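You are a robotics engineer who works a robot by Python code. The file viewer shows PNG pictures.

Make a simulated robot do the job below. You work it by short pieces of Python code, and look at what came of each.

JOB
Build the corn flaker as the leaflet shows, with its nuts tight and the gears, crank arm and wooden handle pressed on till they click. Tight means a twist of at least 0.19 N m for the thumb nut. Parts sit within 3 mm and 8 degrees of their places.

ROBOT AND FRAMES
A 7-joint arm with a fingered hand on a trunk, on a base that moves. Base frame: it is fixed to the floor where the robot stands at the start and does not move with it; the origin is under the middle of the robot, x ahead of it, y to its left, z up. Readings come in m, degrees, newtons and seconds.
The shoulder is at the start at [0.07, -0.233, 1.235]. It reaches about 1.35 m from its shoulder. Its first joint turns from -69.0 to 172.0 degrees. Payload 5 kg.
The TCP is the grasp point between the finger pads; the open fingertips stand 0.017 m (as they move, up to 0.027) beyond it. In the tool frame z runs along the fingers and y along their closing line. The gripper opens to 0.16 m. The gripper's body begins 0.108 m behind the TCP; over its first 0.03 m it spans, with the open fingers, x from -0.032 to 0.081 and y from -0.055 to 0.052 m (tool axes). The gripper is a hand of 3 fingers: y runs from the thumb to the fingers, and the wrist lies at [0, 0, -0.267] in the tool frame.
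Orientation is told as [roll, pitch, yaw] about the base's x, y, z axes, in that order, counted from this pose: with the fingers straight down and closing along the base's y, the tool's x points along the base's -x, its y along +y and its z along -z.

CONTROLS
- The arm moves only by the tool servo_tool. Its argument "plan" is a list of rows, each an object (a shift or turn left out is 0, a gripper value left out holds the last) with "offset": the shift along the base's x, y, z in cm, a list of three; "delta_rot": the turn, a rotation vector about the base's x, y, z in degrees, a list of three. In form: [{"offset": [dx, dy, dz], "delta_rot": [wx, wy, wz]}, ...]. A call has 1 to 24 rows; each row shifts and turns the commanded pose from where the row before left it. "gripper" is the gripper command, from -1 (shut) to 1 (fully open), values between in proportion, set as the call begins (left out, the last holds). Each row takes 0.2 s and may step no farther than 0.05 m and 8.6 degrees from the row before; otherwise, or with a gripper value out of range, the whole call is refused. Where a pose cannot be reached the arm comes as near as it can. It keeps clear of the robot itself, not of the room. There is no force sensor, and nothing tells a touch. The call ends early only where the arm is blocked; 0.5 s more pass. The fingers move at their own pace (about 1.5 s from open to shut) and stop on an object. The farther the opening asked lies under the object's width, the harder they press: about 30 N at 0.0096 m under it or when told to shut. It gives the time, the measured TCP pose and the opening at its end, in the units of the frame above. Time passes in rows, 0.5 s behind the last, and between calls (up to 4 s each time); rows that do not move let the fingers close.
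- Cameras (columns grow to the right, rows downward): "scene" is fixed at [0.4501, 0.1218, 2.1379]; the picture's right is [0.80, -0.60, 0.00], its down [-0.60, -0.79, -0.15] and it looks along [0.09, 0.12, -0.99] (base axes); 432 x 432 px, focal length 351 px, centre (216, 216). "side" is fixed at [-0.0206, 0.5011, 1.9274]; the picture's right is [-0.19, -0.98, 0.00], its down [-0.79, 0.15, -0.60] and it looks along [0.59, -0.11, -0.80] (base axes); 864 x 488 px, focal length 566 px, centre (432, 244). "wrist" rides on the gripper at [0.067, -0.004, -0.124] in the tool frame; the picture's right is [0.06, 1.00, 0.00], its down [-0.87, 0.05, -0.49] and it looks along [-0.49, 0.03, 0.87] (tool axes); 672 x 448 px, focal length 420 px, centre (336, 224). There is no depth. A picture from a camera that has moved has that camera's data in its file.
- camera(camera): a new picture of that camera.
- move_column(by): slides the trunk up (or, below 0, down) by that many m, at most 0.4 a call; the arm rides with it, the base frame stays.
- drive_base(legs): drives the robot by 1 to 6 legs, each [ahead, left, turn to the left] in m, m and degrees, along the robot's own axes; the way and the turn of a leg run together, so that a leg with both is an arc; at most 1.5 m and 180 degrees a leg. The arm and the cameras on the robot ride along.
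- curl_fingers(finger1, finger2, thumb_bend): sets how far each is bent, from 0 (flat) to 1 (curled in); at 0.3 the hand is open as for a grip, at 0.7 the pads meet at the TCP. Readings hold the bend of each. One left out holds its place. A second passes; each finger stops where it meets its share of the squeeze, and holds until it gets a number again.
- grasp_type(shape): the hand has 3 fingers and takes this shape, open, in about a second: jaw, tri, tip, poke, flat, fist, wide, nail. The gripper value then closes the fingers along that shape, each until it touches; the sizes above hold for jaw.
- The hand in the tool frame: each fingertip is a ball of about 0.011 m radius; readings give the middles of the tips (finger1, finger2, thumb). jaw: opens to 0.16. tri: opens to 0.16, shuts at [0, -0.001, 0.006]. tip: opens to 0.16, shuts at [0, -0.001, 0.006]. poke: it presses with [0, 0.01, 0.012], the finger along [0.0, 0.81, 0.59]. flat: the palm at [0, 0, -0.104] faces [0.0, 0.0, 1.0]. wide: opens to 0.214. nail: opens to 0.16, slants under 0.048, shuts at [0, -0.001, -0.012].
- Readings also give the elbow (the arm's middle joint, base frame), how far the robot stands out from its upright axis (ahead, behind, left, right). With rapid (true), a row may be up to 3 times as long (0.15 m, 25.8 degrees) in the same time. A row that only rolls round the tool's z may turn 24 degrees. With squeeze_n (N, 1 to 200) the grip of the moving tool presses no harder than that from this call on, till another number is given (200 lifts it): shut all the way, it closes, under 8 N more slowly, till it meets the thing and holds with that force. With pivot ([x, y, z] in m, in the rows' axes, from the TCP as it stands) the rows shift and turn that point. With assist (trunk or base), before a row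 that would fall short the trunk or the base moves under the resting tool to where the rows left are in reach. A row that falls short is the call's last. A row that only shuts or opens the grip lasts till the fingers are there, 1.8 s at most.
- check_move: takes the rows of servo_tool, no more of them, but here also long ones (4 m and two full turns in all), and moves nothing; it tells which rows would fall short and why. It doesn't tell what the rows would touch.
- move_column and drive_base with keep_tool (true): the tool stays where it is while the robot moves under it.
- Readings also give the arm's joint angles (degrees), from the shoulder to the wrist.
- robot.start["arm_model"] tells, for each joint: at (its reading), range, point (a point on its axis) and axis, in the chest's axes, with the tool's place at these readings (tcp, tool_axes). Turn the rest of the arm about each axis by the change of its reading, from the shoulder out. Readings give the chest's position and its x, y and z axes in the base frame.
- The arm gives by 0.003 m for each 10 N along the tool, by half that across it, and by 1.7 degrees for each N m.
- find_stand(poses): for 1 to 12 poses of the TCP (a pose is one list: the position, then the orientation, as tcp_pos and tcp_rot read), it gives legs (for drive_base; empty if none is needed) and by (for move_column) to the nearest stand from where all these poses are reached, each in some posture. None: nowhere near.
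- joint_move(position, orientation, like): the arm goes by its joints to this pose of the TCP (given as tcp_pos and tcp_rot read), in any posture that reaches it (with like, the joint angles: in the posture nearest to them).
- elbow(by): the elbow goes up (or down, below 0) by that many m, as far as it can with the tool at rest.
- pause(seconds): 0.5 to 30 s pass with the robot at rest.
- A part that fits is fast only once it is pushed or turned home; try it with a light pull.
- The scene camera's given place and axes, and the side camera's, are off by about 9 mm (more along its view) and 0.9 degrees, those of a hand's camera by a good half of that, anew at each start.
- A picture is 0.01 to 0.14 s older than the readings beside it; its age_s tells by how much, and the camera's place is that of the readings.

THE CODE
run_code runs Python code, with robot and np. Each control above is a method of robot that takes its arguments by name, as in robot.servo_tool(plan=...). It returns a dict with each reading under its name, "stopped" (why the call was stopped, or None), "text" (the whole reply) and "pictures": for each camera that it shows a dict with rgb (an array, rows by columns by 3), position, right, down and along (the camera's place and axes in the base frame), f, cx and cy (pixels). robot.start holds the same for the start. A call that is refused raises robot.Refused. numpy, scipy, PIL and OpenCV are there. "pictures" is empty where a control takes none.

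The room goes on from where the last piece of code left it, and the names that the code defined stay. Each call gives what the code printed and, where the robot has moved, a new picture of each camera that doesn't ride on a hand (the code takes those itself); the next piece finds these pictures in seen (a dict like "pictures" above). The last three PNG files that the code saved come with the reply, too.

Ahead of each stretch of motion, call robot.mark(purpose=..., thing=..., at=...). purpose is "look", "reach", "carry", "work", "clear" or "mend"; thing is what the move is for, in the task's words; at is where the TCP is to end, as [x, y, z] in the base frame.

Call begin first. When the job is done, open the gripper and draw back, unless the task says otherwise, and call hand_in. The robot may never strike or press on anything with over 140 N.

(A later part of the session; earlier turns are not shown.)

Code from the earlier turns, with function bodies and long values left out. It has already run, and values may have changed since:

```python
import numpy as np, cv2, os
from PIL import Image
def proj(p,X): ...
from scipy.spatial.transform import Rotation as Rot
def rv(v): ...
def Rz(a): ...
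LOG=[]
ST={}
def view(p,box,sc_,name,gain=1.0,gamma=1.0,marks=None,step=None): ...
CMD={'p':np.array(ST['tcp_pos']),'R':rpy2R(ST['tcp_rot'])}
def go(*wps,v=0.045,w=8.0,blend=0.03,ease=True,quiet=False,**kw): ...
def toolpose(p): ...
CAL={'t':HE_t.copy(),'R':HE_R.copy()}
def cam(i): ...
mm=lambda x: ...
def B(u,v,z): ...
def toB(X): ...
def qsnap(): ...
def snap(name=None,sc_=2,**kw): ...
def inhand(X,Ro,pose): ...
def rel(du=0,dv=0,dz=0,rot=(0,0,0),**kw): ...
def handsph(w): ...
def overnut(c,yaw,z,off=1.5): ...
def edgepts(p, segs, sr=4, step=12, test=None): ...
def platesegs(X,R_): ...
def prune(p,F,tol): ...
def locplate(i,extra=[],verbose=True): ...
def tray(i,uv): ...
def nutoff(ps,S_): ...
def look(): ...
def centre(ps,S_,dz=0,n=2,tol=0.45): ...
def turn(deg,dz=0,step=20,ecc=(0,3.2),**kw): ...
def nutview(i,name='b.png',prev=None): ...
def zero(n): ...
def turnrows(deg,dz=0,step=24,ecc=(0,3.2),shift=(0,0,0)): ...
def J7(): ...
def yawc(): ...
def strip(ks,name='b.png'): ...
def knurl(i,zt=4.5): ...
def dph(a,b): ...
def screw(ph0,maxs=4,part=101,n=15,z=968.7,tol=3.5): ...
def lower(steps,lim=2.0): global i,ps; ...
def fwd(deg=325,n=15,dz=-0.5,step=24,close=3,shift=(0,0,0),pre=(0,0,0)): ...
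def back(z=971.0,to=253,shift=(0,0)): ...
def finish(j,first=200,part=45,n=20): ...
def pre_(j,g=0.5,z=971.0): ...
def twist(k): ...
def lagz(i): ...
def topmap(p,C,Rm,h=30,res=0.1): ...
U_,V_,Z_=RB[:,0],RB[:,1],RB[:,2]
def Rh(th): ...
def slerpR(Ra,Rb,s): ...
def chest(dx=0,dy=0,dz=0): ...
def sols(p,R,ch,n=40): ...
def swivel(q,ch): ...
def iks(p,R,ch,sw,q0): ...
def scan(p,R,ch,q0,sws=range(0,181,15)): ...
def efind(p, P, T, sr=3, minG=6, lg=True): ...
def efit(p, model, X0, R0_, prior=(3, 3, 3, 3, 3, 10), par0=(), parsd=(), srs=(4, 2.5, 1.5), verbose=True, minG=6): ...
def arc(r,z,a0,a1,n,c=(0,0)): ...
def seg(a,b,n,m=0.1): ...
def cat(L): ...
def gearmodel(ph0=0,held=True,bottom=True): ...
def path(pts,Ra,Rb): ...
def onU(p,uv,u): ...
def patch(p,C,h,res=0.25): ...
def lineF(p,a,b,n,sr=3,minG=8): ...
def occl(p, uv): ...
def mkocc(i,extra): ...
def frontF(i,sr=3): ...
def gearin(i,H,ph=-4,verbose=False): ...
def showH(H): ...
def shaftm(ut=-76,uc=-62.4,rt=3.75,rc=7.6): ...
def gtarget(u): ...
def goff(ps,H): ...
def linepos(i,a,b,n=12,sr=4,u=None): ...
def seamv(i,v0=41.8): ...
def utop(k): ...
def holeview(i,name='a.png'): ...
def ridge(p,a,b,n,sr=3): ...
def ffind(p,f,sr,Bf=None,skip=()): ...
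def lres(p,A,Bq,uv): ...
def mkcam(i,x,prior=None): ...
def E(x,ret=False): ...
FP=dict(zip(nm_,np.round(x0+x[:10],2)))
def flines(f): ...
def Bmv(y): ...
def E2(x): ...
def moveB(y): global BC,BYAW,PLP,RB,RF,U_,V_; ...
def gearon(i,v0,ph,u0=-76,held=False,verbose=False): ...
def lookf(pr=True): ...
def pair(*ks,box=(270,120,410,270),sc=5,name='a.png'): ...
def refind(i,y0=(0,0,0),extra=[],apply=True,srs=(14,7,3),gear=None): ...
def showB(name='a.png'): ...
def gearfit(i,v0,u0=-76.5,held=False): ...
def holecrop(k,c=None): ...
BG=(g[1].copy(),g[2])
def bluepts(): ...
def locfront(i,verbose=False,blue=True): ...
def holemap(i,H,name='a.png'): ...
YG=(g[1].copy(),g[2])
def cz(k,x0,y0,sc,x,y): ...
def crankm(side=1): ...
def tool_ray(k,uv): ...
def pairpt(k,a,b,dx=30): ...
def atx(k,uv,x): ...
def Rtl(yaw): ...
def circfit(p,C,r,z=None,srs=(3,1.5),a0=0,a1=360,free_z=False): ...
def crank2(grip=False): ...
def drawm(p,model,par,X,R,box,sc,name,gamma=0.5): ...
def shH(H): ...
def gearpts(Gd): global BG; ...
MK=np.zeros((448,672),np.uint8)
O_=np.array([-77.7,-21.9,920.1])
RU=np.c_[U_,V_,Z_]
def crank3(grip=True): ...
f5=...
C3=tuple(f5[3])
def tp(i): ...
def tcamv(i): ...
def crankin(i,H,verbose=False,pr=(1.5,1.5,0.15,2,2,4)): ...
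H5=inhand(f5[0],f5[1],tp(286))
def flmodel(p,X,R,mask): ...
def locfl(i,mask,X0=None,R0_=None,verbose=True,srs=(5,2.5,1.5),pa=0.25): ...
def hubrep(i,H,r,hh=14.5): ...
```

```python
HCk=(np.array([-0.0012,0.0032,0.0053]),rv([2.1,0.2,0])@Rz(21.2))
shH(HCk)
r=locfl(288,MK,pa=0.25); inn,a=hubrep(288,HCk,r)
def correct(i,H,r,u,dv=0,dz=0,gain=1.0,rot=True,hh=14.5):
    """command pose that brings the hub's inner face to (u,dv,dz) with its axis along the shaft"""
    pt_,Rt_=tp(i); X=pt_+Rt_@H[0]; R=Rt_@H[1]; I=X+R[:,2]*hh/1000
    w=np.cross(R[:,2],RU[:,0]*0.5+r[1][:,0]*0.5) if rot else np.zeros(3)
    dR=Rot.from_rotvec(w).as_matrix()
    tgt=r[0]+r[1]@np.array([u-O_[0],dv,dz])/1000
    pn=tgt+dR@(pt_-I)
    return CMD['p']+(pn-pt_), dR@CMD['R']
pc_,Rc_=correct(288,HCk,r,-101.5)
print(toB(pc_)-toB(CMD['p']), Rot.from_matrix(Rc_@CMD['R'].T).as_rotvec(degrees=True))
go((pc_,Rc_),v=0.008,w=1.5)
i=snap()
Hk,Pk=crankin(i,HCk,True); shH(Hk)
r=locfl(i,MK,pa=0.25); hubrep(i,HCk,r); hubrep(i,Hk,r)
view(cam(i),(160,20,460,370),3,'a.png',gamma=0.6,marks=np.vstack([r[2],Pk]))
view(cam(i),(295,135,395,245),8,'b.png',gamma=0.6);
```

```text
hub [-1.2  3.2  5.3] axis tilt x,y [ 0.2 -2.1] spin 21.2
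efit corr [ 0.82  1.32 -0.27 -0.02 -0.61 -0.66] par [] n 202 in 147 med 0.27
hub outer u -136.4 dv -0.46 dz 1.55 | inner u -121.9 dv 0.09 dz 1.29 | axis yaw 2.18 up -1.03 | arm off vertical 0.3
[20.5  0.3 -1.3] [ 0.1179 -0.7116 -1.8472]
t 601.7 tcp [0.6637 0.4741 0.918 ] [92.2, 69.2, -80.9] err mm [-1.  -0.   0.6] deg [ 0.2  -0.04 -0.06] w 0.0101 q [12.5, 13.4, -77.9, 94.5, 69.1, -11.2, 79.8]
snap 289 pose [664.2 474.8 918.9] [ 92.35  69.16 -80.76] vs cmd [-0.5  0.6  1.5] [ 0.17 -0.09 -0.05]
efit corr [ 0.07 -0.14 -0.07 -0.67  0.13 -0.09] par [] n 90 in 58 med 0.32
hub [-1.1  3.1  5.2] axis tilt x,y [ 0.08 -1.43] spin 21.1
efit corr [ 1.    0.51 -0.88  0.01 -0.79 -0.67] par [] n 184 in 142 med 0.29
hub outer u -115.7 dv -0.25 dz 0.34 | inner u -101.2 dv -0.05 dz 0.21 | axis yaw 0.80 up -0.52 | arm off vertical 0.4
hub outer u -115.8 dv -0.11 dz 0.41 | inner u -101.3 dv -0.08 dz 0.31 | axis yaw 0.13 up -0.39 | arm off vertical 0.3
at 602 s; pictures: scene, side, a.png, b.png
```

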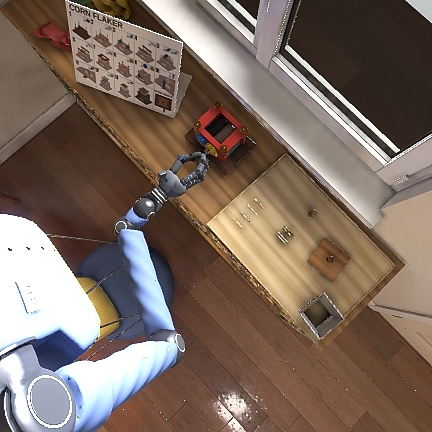

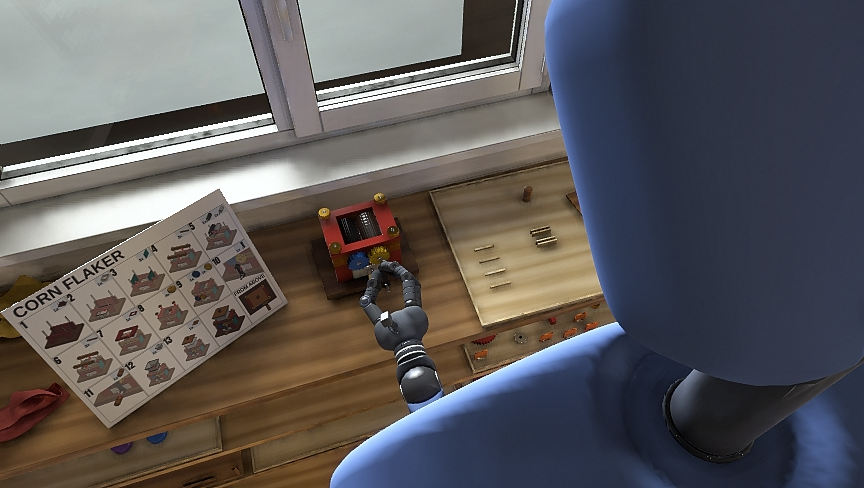

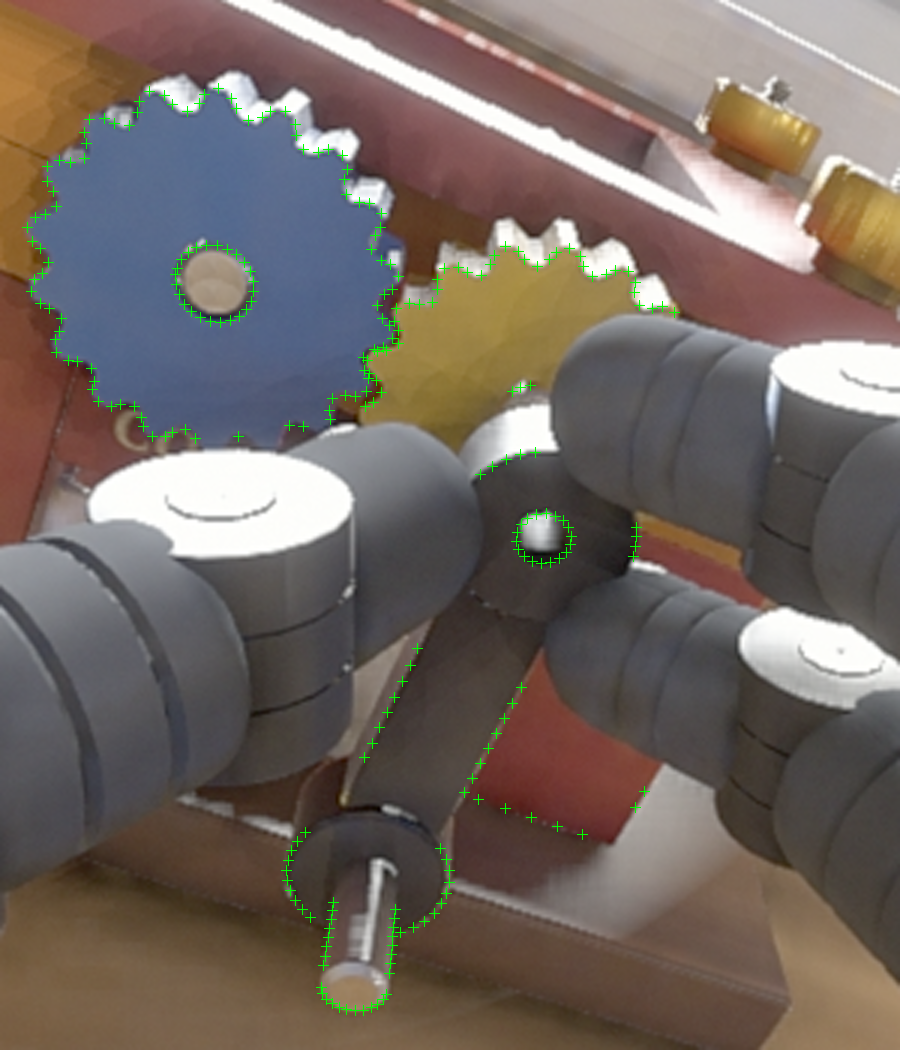

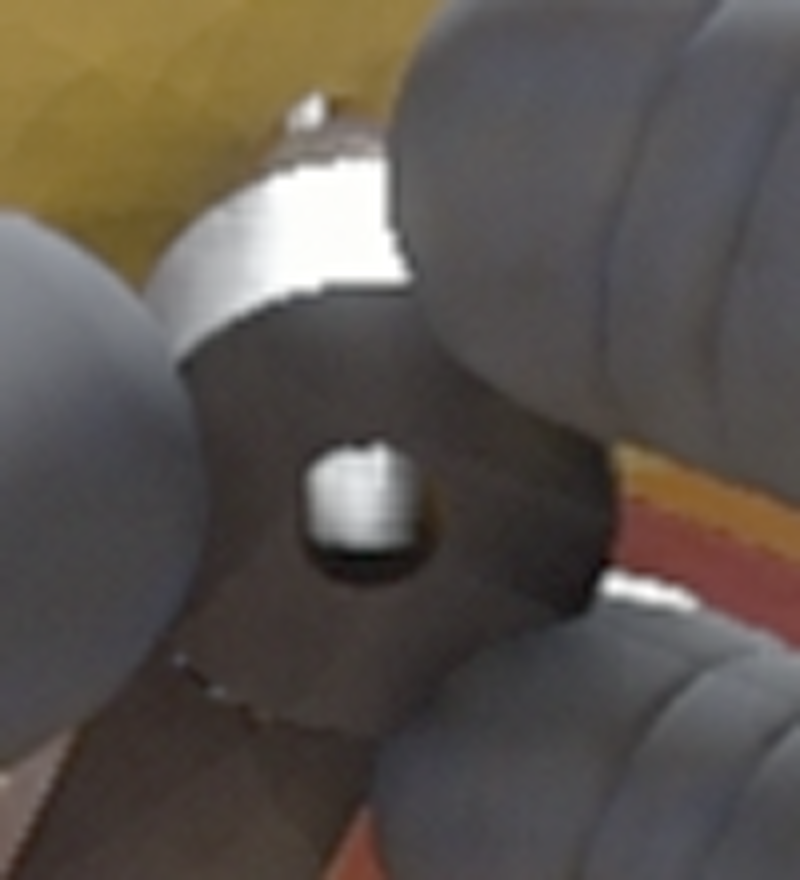

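```python
robot.mark(purpose='work',thing='crank arm',at=[float(x) for x in CMD['p']+U_*0.021])
LAG0=toB(tp(289)[0])-toB(CMD['p']); print('lag0',LAG0)
def crep(show=True):
    i=qsnap() if False else snap()
    Hk,Pk=crankin(i,HCk); shH(Hk)
    r=locfl(i,MK,pa=0.25,verbose=False); hubrep(i,Hk,r)
    print('lag',np.round(toB(tp(i)[0])-toB(CMD['p'])-LAG0,1),'flaker',toB(r[0]),'tips y',[t[1] for t in ST['fingertips']])
    if show:
        Image.fromarray(np.hstack([view(cam(i),(160,20,460,370),3,None,gamma=0.6),np.vstack([view(cam(i),(295,135,395,245),8,None,gamma=0.6),np.zeros((170,800,3),np.uint8)])])).save('a.png')
    return i,Hk,r
rel(du=10,dz=-0.2,v=0.004)
i,Hk,r=crep()
```

```text
lag0 [-0.4  0.7  1.5]
t 603.0 tcp [0.673  0.4775 0.9177] [92.2, 69.2, -80.9] err mm [-1.5  1.8  0.5] deg [ 0.2  -0.04 -0.06] w 0.0104 q [13.4, 13.1, -78.0, 93.7, 68.9, -11.8, 80.4]
snap 290 pose [673.7 477.9 918. ] [ 92.29  69.21 -80.83] vs cmd [-0.9  2.2  0.8] [ 0.22 -0.07 -0.08]
hub [-1.2  3.   5.2] axis tilt x,y [ 1.51 -0.18] spin 20.7
hub outer u -105.5 dv -0.12 dz -0.00 | inner u -91.0 dv -0.22 dz 0.36 | axis yaw -0.40 up 1.41 | arm off vertical -0.2
lag [-0.1  1.6 -0.7] flaker [-77.1 -19.7 918.4] tips y [0.0127, 0.0147, -0.0159]
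at 603 s; pictures: scene, side, a.png
```

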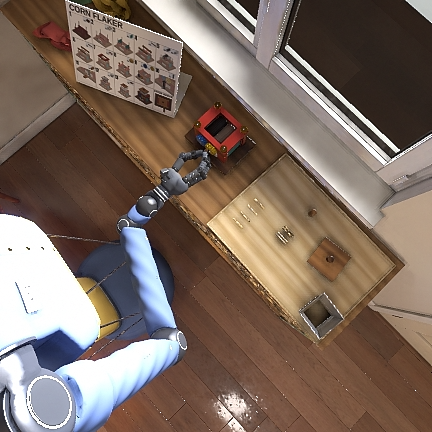

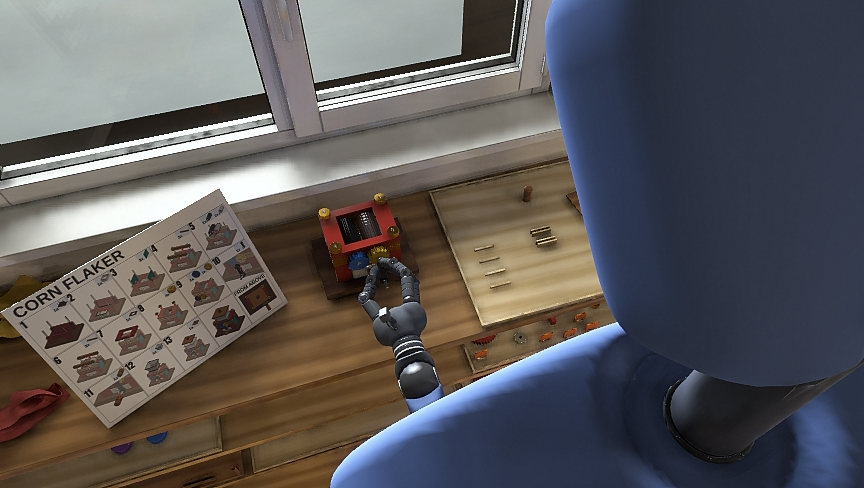

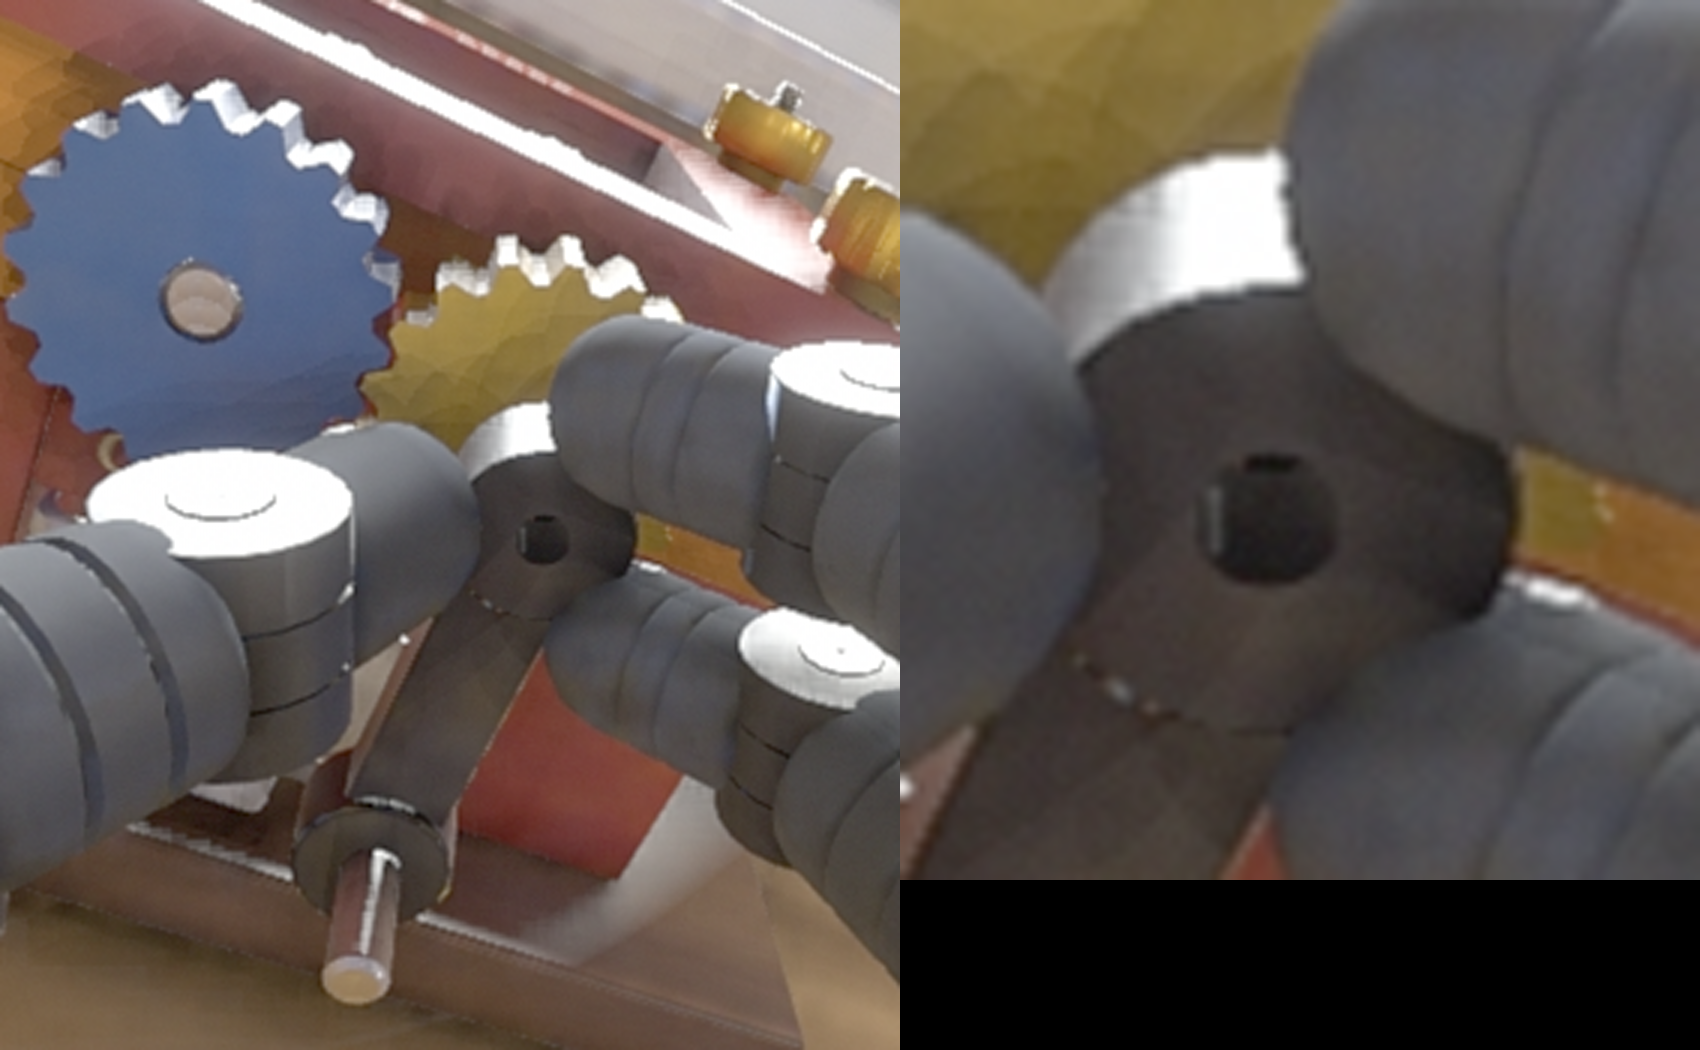

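```python
rel(du=9.5,dz=0.4,dv=-0.1,v=0.004)
i,Hk,r=crep()
```

```text
t 604.1 tcp [0.6831 0.4777 0.9177] [92.1, 69.2, -81.0] err mm [-0.8  0.6  0.1] deg [ 0.2  -0.   -0.07] w 0.0104 q [13.8, 12.9, -77.5, 93.1, 68.3, -12.1, 80.8]
snap 291 pose [682.9 478.3 918.3] [ 91.94  69.23 -81.14] vs cmd [-1.1  1.2  0.7] [ 0.22  0.06 -0.06]
hub [-1.1  3.1  5.3] axis tilt x,y [ 0.27 -1.44] spin 20.9
hub outer u -96.5 dv -0.00 dz 0.34 | inner u -82.0 dv 0.09 dz 0.33 | axis yaw 0.36 up -0.03 | arm off vertical 0.1
lag [-0.5  0.7 -0.8] flaker [-76.9 -20.7 918.2] tips y [0.0127, 0.0147, -0.0159]
at 604 s; pictures: scene, side, a.png
```

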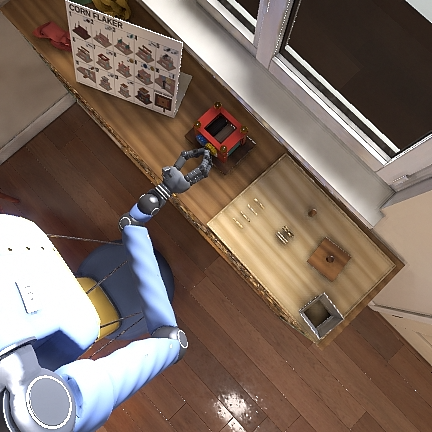

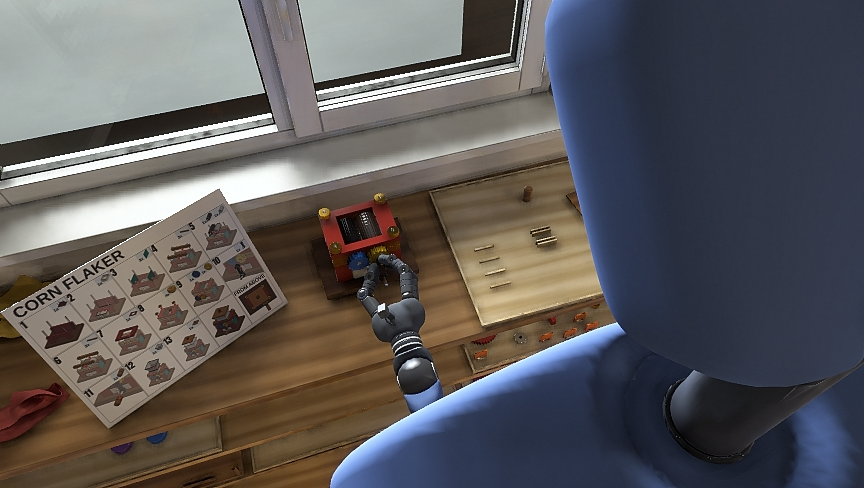

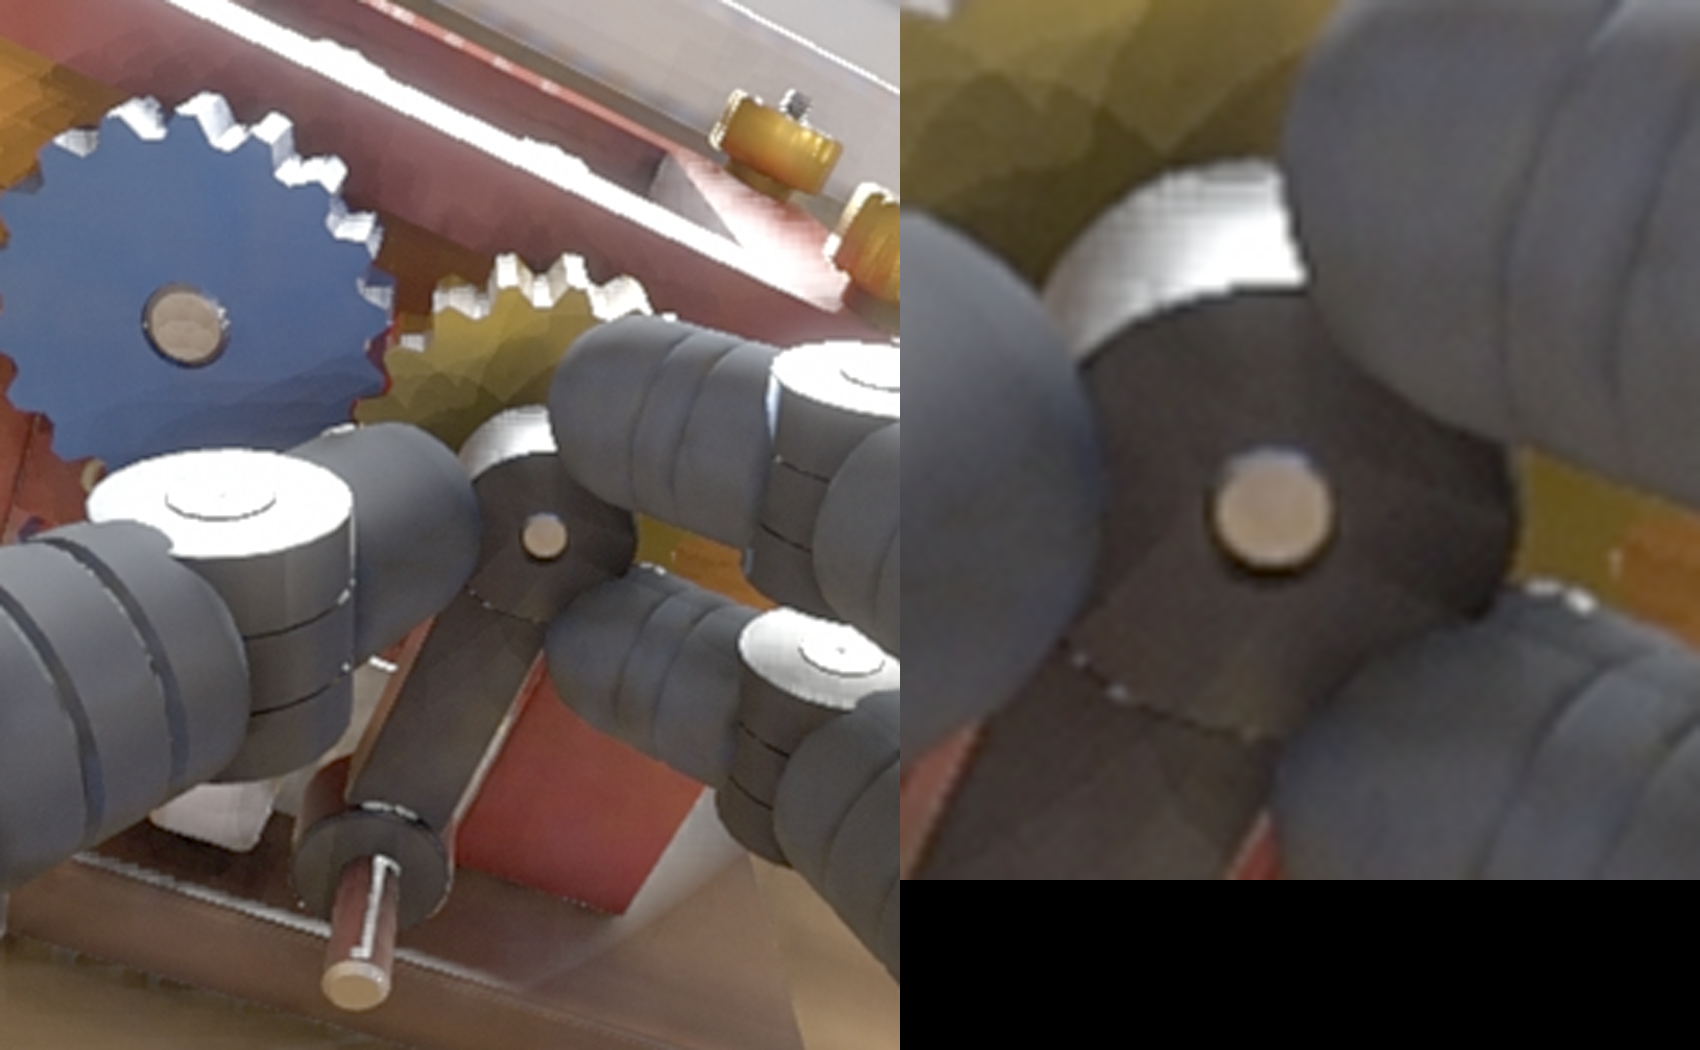

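```python
rel(du=6.5,v=0.002)
i,Hk,r=crep()
```

```text
t 605.4 tcp [0.6867 0.4784 0.9184] [92.1, 69.2, -81.1] err mm [-3.7  0.3  0.8] deg [ 0.2  -0.   -0.17] w 0.0105 q [14.0, 12.7, -77.2, 92.8, 67.9, -12.2, 81.0]
snap 292 pose [686.5 479.  919.2] [ 92.04  69.2  -81.1 ] vs cmd [-3.8  0.9  1.6] [ 0.19  0.02 -0.11]
hub [-1.4  3.3  5.3] axis tilt x,y [-1.   -1.99] spin 21.0
hub outer u -93.0 dv -0.18 dz 0.28 | inner u -78.5 dv -0.11 dz 0.03 | axis yaw 0.28 up -0.99 | arm off vertical 0.3
lag [-3.3  0.8  0.1] flaker [-76.7 -20.7 918.8] tips y [0.0127, 0.0134, -0.0159]
at 605 s; pictures: scene, side, a.png
```

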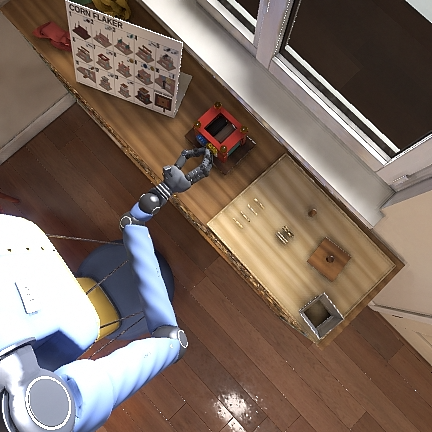

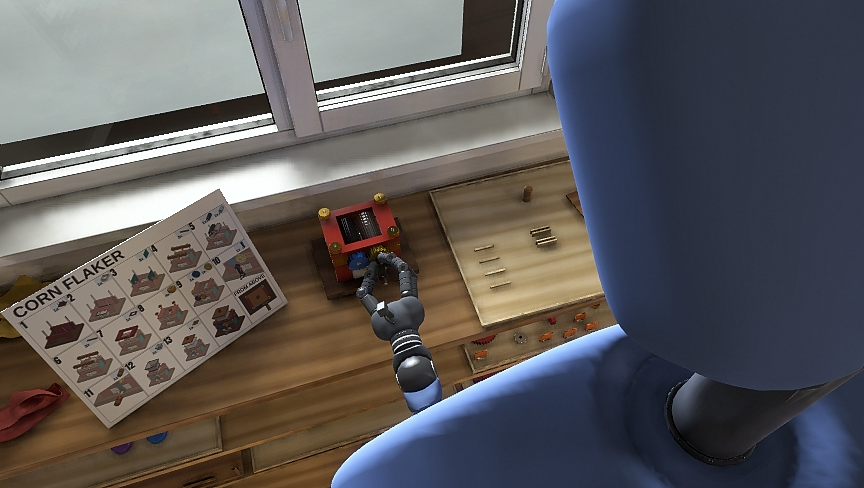

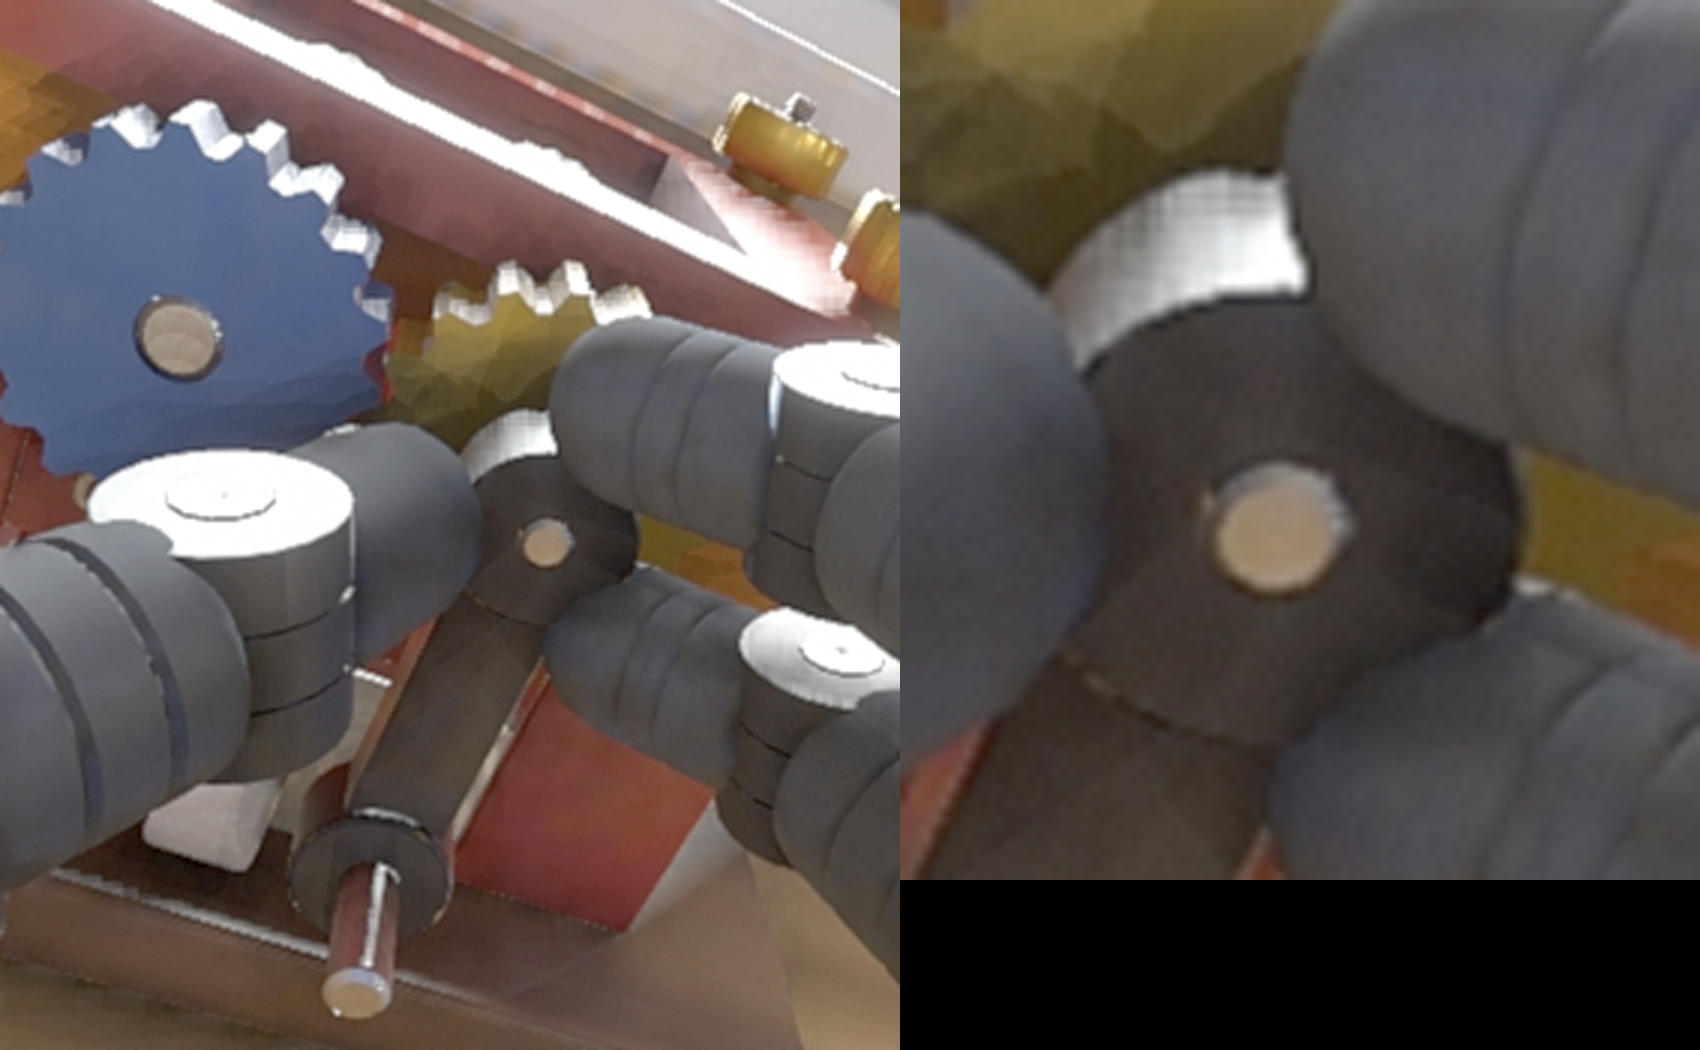

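```python
rel(du=1.5,v=0.002)
i,Hk,r=crep()
```

```text
t 605.9 tcp [0.6871 0.4787 0.9182] [92.2, 69.2, -81.0] err mm [-4.7  0.4  0.6] deg [ 0.2  -0.04 -0.16] w 0.0105 q [14.0, 12.6, -77.1, 92.6, 67.8, -12.2, 81.1]
snap 293 pose [686.9 479.3 919. ] [ 92.19  69.2  -80.96] vs cmd [-4.9  1.   1.4] [ 0.2  -0.03 -0.12]
hub [-1.5  3.5  5.3] axis tilt x,y [-1.35 -2.2 ] spin 21.1
hub outer u -92.6 dv -0.18 dz -0.01 | inner u -78.1 dv -0.11 dz -0.36 | axis yaw 0.26 up -1.38 | arm off vertical 0.5
lag [-4.4  1.1 -0.1] flaker [-76.7 -20.7 918.9] tips y [0.0127, 0.0151, -0.0153]
at 606 s; pictures: scene, side, a.png
```

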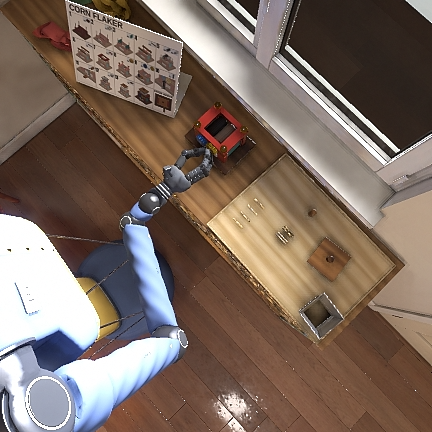

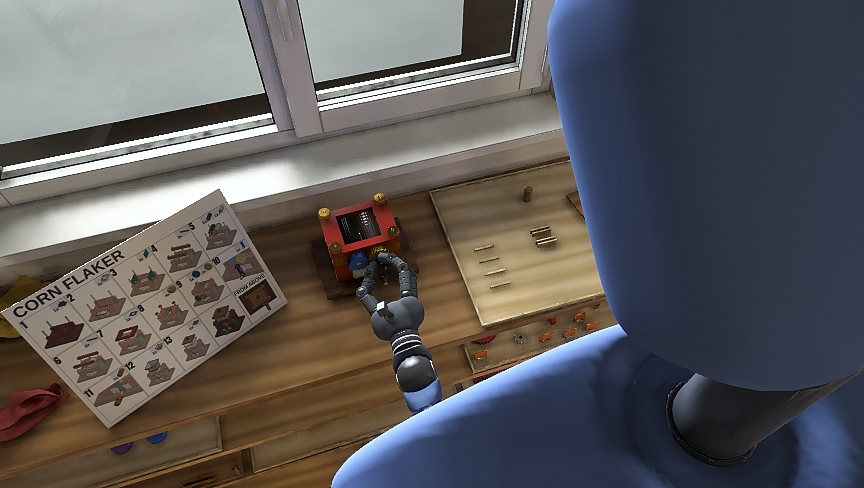

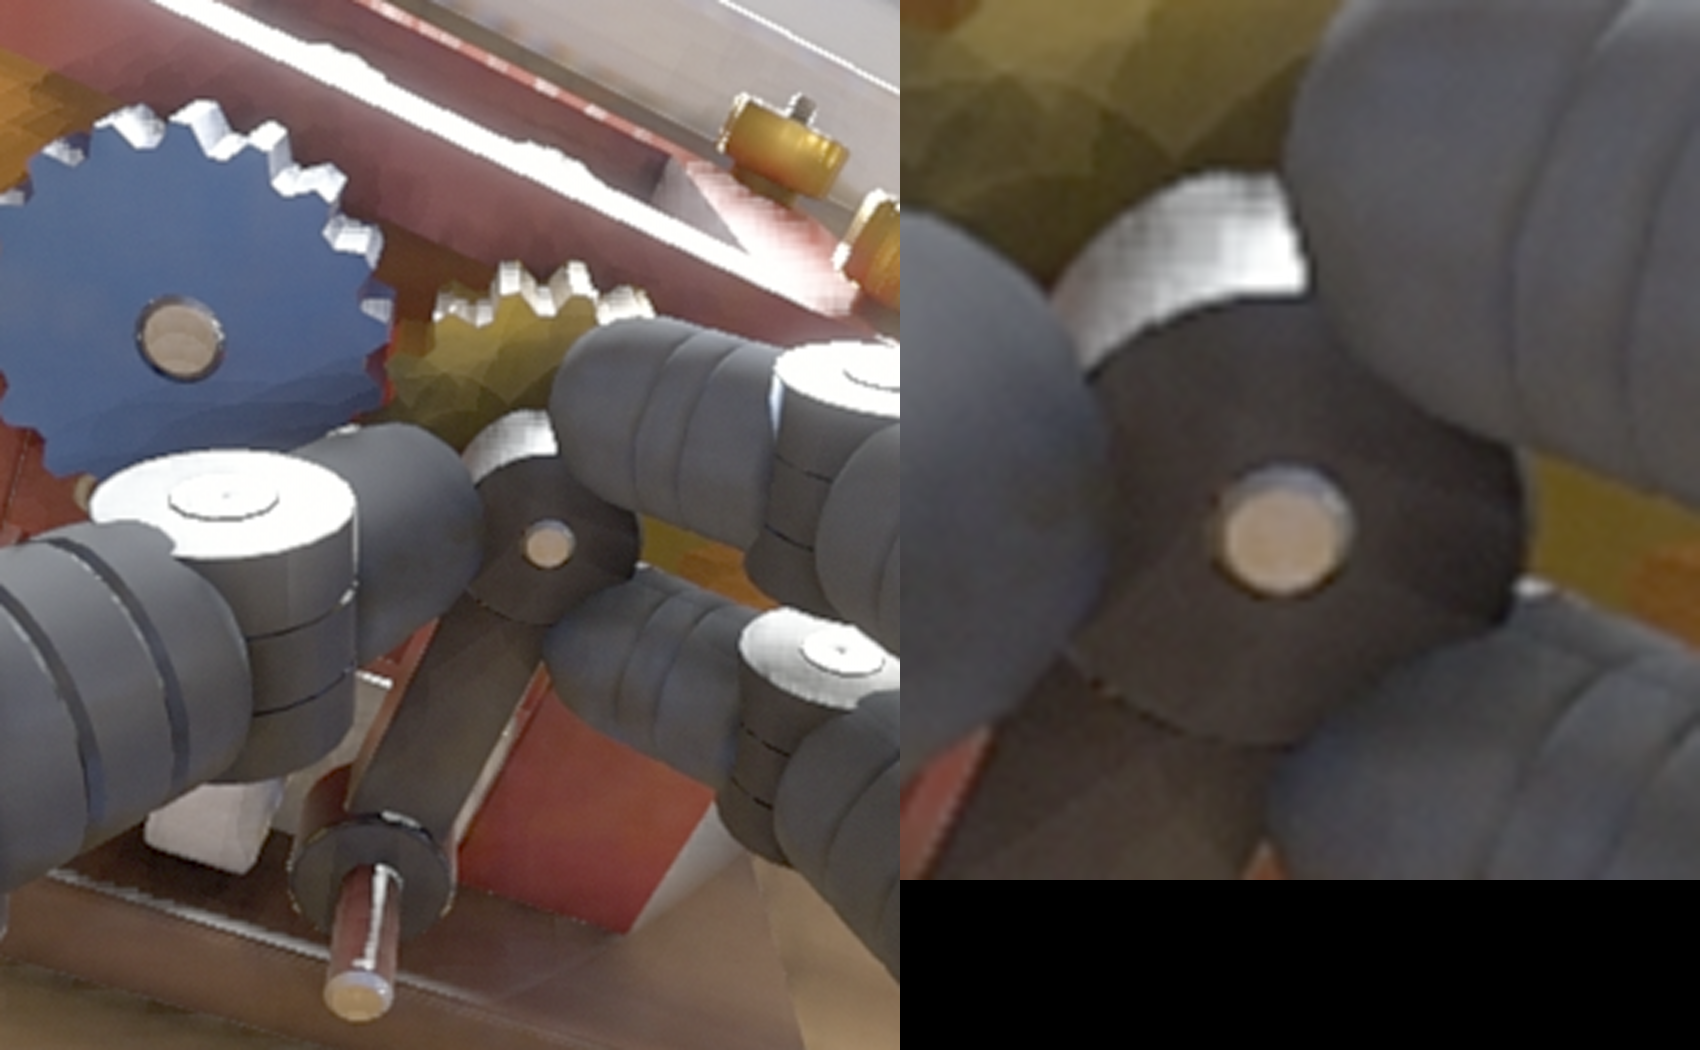

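```python
rel(du=-7.2,v=0.003)
i,Hk,r=crep(False)
Image.fromarray(np.hstack([view(cam(k),(270,95,400,245),5,None,gamma=0.6) for k in (291,293,i)])).save('a.png')
```

```text
t 607.1 tcp [0.6845 0.477  0.9188] [92.0, 69.3, -81.1] err mm [-0.2 -0.2  1.2] deg [ 0.29  0.05 -0.08] w 0.01 q [13.7, 12.9, -77.1, 93.2, 67.9, -12.1, 80.8]
snap 294 pose [685.  477.6 919.2] [ 92.    69.23 -81.03] vs cmd [0.3 0.4 1.6] [ 0.22  0.04 -0.01]
hub [-1.1  3.2  5.3] axis tilt x,y [-0.43 -1.89] spin 20.8
hub outer u -94.3 dv -0.20 dz 0.55 | inner u -79.8 dv -0.11 dz 0.42 | axis yaw 0.35 up -0.54 | arm off vertical 0.2
lag [ 0.7 -0.3  0.1] flaker [-77.1 -21.5 918.9] tips y [0.0127, 0.0151, -0.0155]
at 607 s; pictures: scene, side, a.png
```

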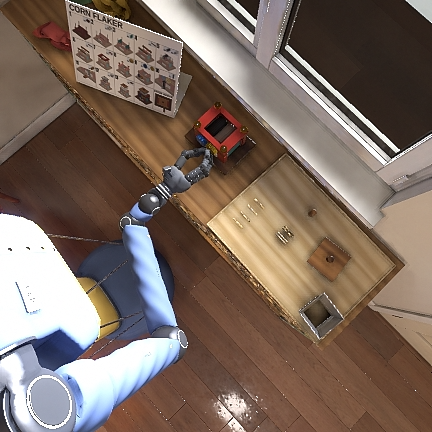

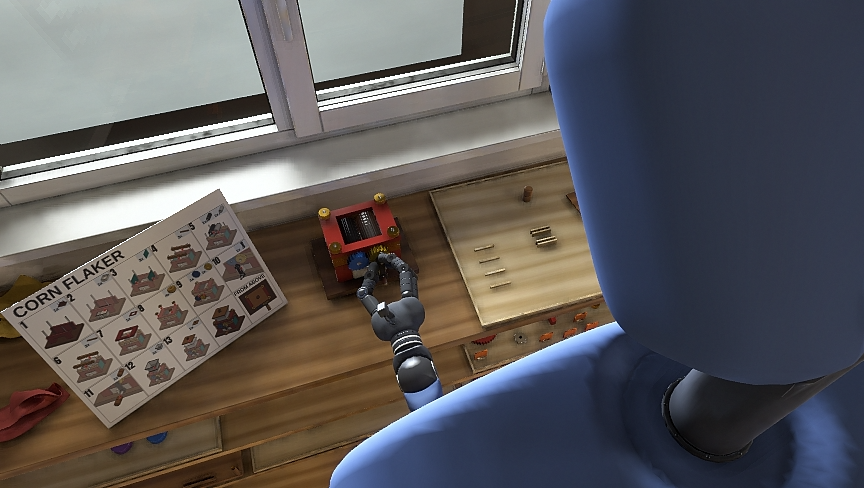

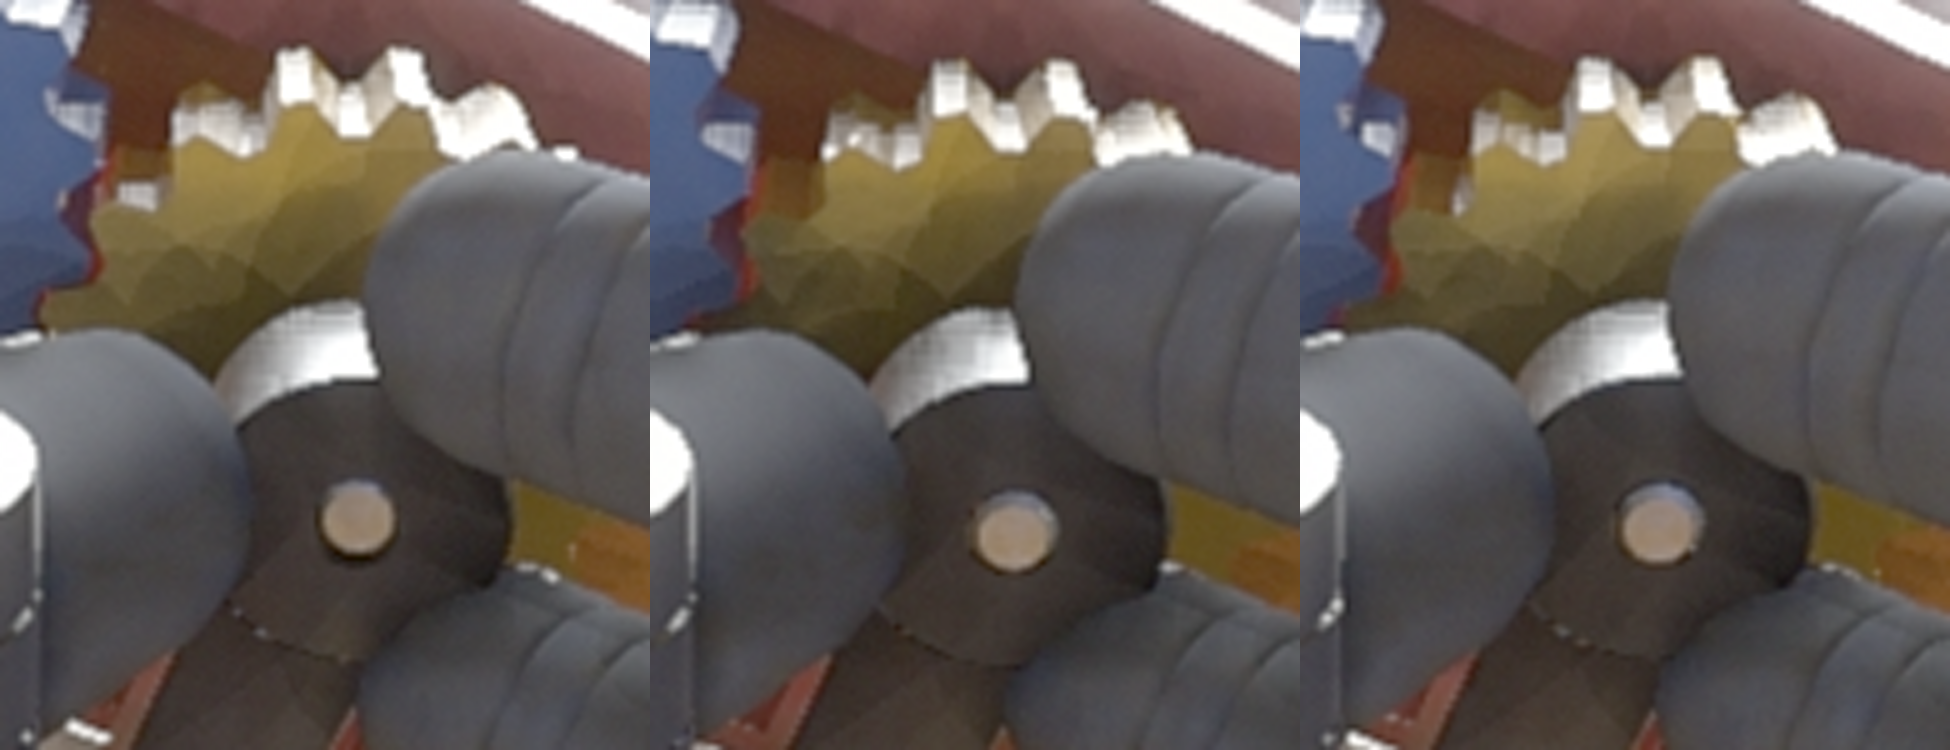

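```python
rel(du=-1.3,v=0.002)
i,Hk,r=crep(False)
Image.fromarray(np.hstack([view(cam(k),(270,95,400,245),5,None,gamma=0.6) for k in (291,294,i)])).save('a.png')
```

```text
t 607.8 tcp [0.6822 0.478  0.9189] [92.0, 69.3, -81.0] err mm [-1.3  1.   1.3] deg [0.29 0.05 0.02] w 0.0105 q [13.6, 12.9, -77.1, 93.3, 67.9, -12.0, 80.7]
snap 295 pose [683.  478.3 920.1] [ 92.04  69.28 -81.01] vs cmd [-0.4  1.3  2.5] [ 0.27  0.04 -0.02]
hub [-1.1  3.2  5.3] axis tilt x,y [-0.6  -1.77] spin 20.9
hub outer u -95.6 dv -0.04 dz 0.81 | inner u -81.1 dv 0.05 dz 0.49 | axis yaw 0.36 up -1.26 | arm off vertical 0.0
lag [0.1 0.6 1. ] flaker [-77.6 -20.8 919.7] tips y [0.0127, 0.0151, -0.0155]
at 608 s; pictures: scene, side, a.png
```

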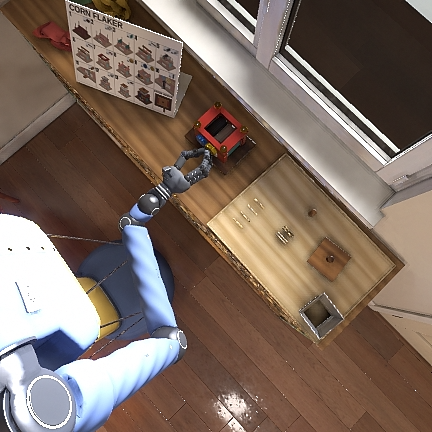

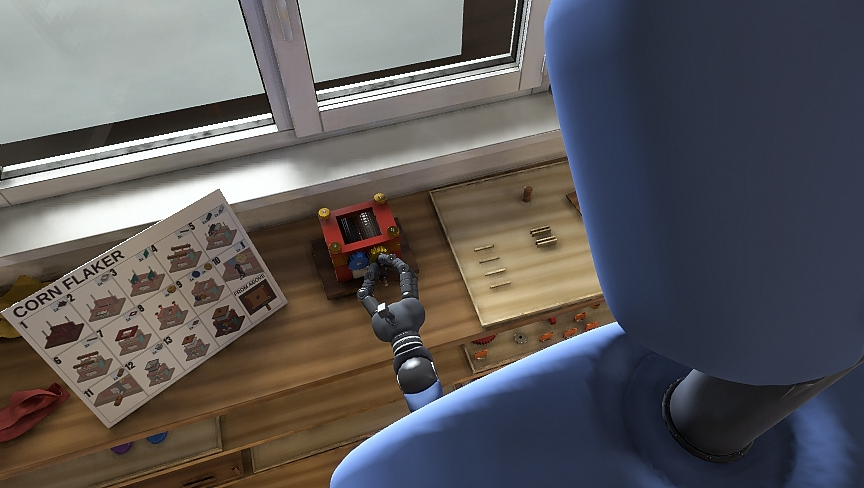

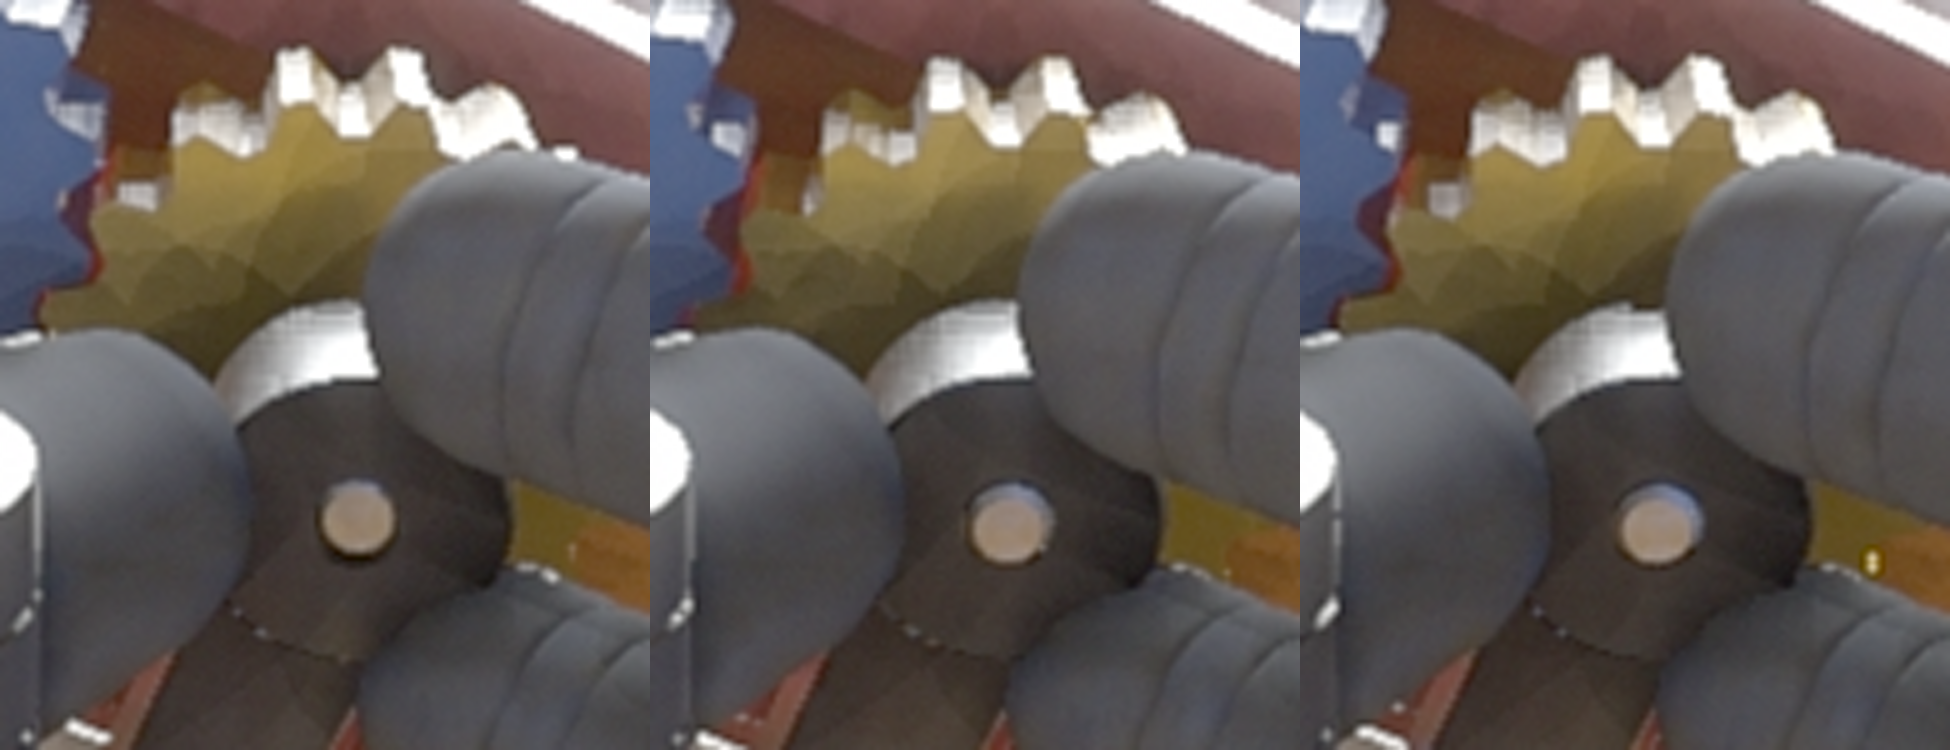

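```python
ims=[]
for k in (281,282,284,285,287):
    u0,v0=proj(cam(k),np.array([0.881,0.080,0.848]))
    bx_=(int(u0-70),int(max(v0-70,0)),int(u0+70),int(max(v0-70,0))+140); print(k,bx_)
    ims.append(view(cam(k),bx_,5,None,gamma=0.7))
Image.fromarray(np.vstack([np.hstack([ims[1],ims[2]]),np.hstack([ims[3],ims[4]])])).save('a.png')
```

```text
281 (477, 67, 617, 207)
282 (477, 67, 617, 207)
284 (250, 0, 390, 140)
285 (266, 7, 406, 147)
287 (267, 4, 407, 144)
at 608 s; pictures: a.png
```

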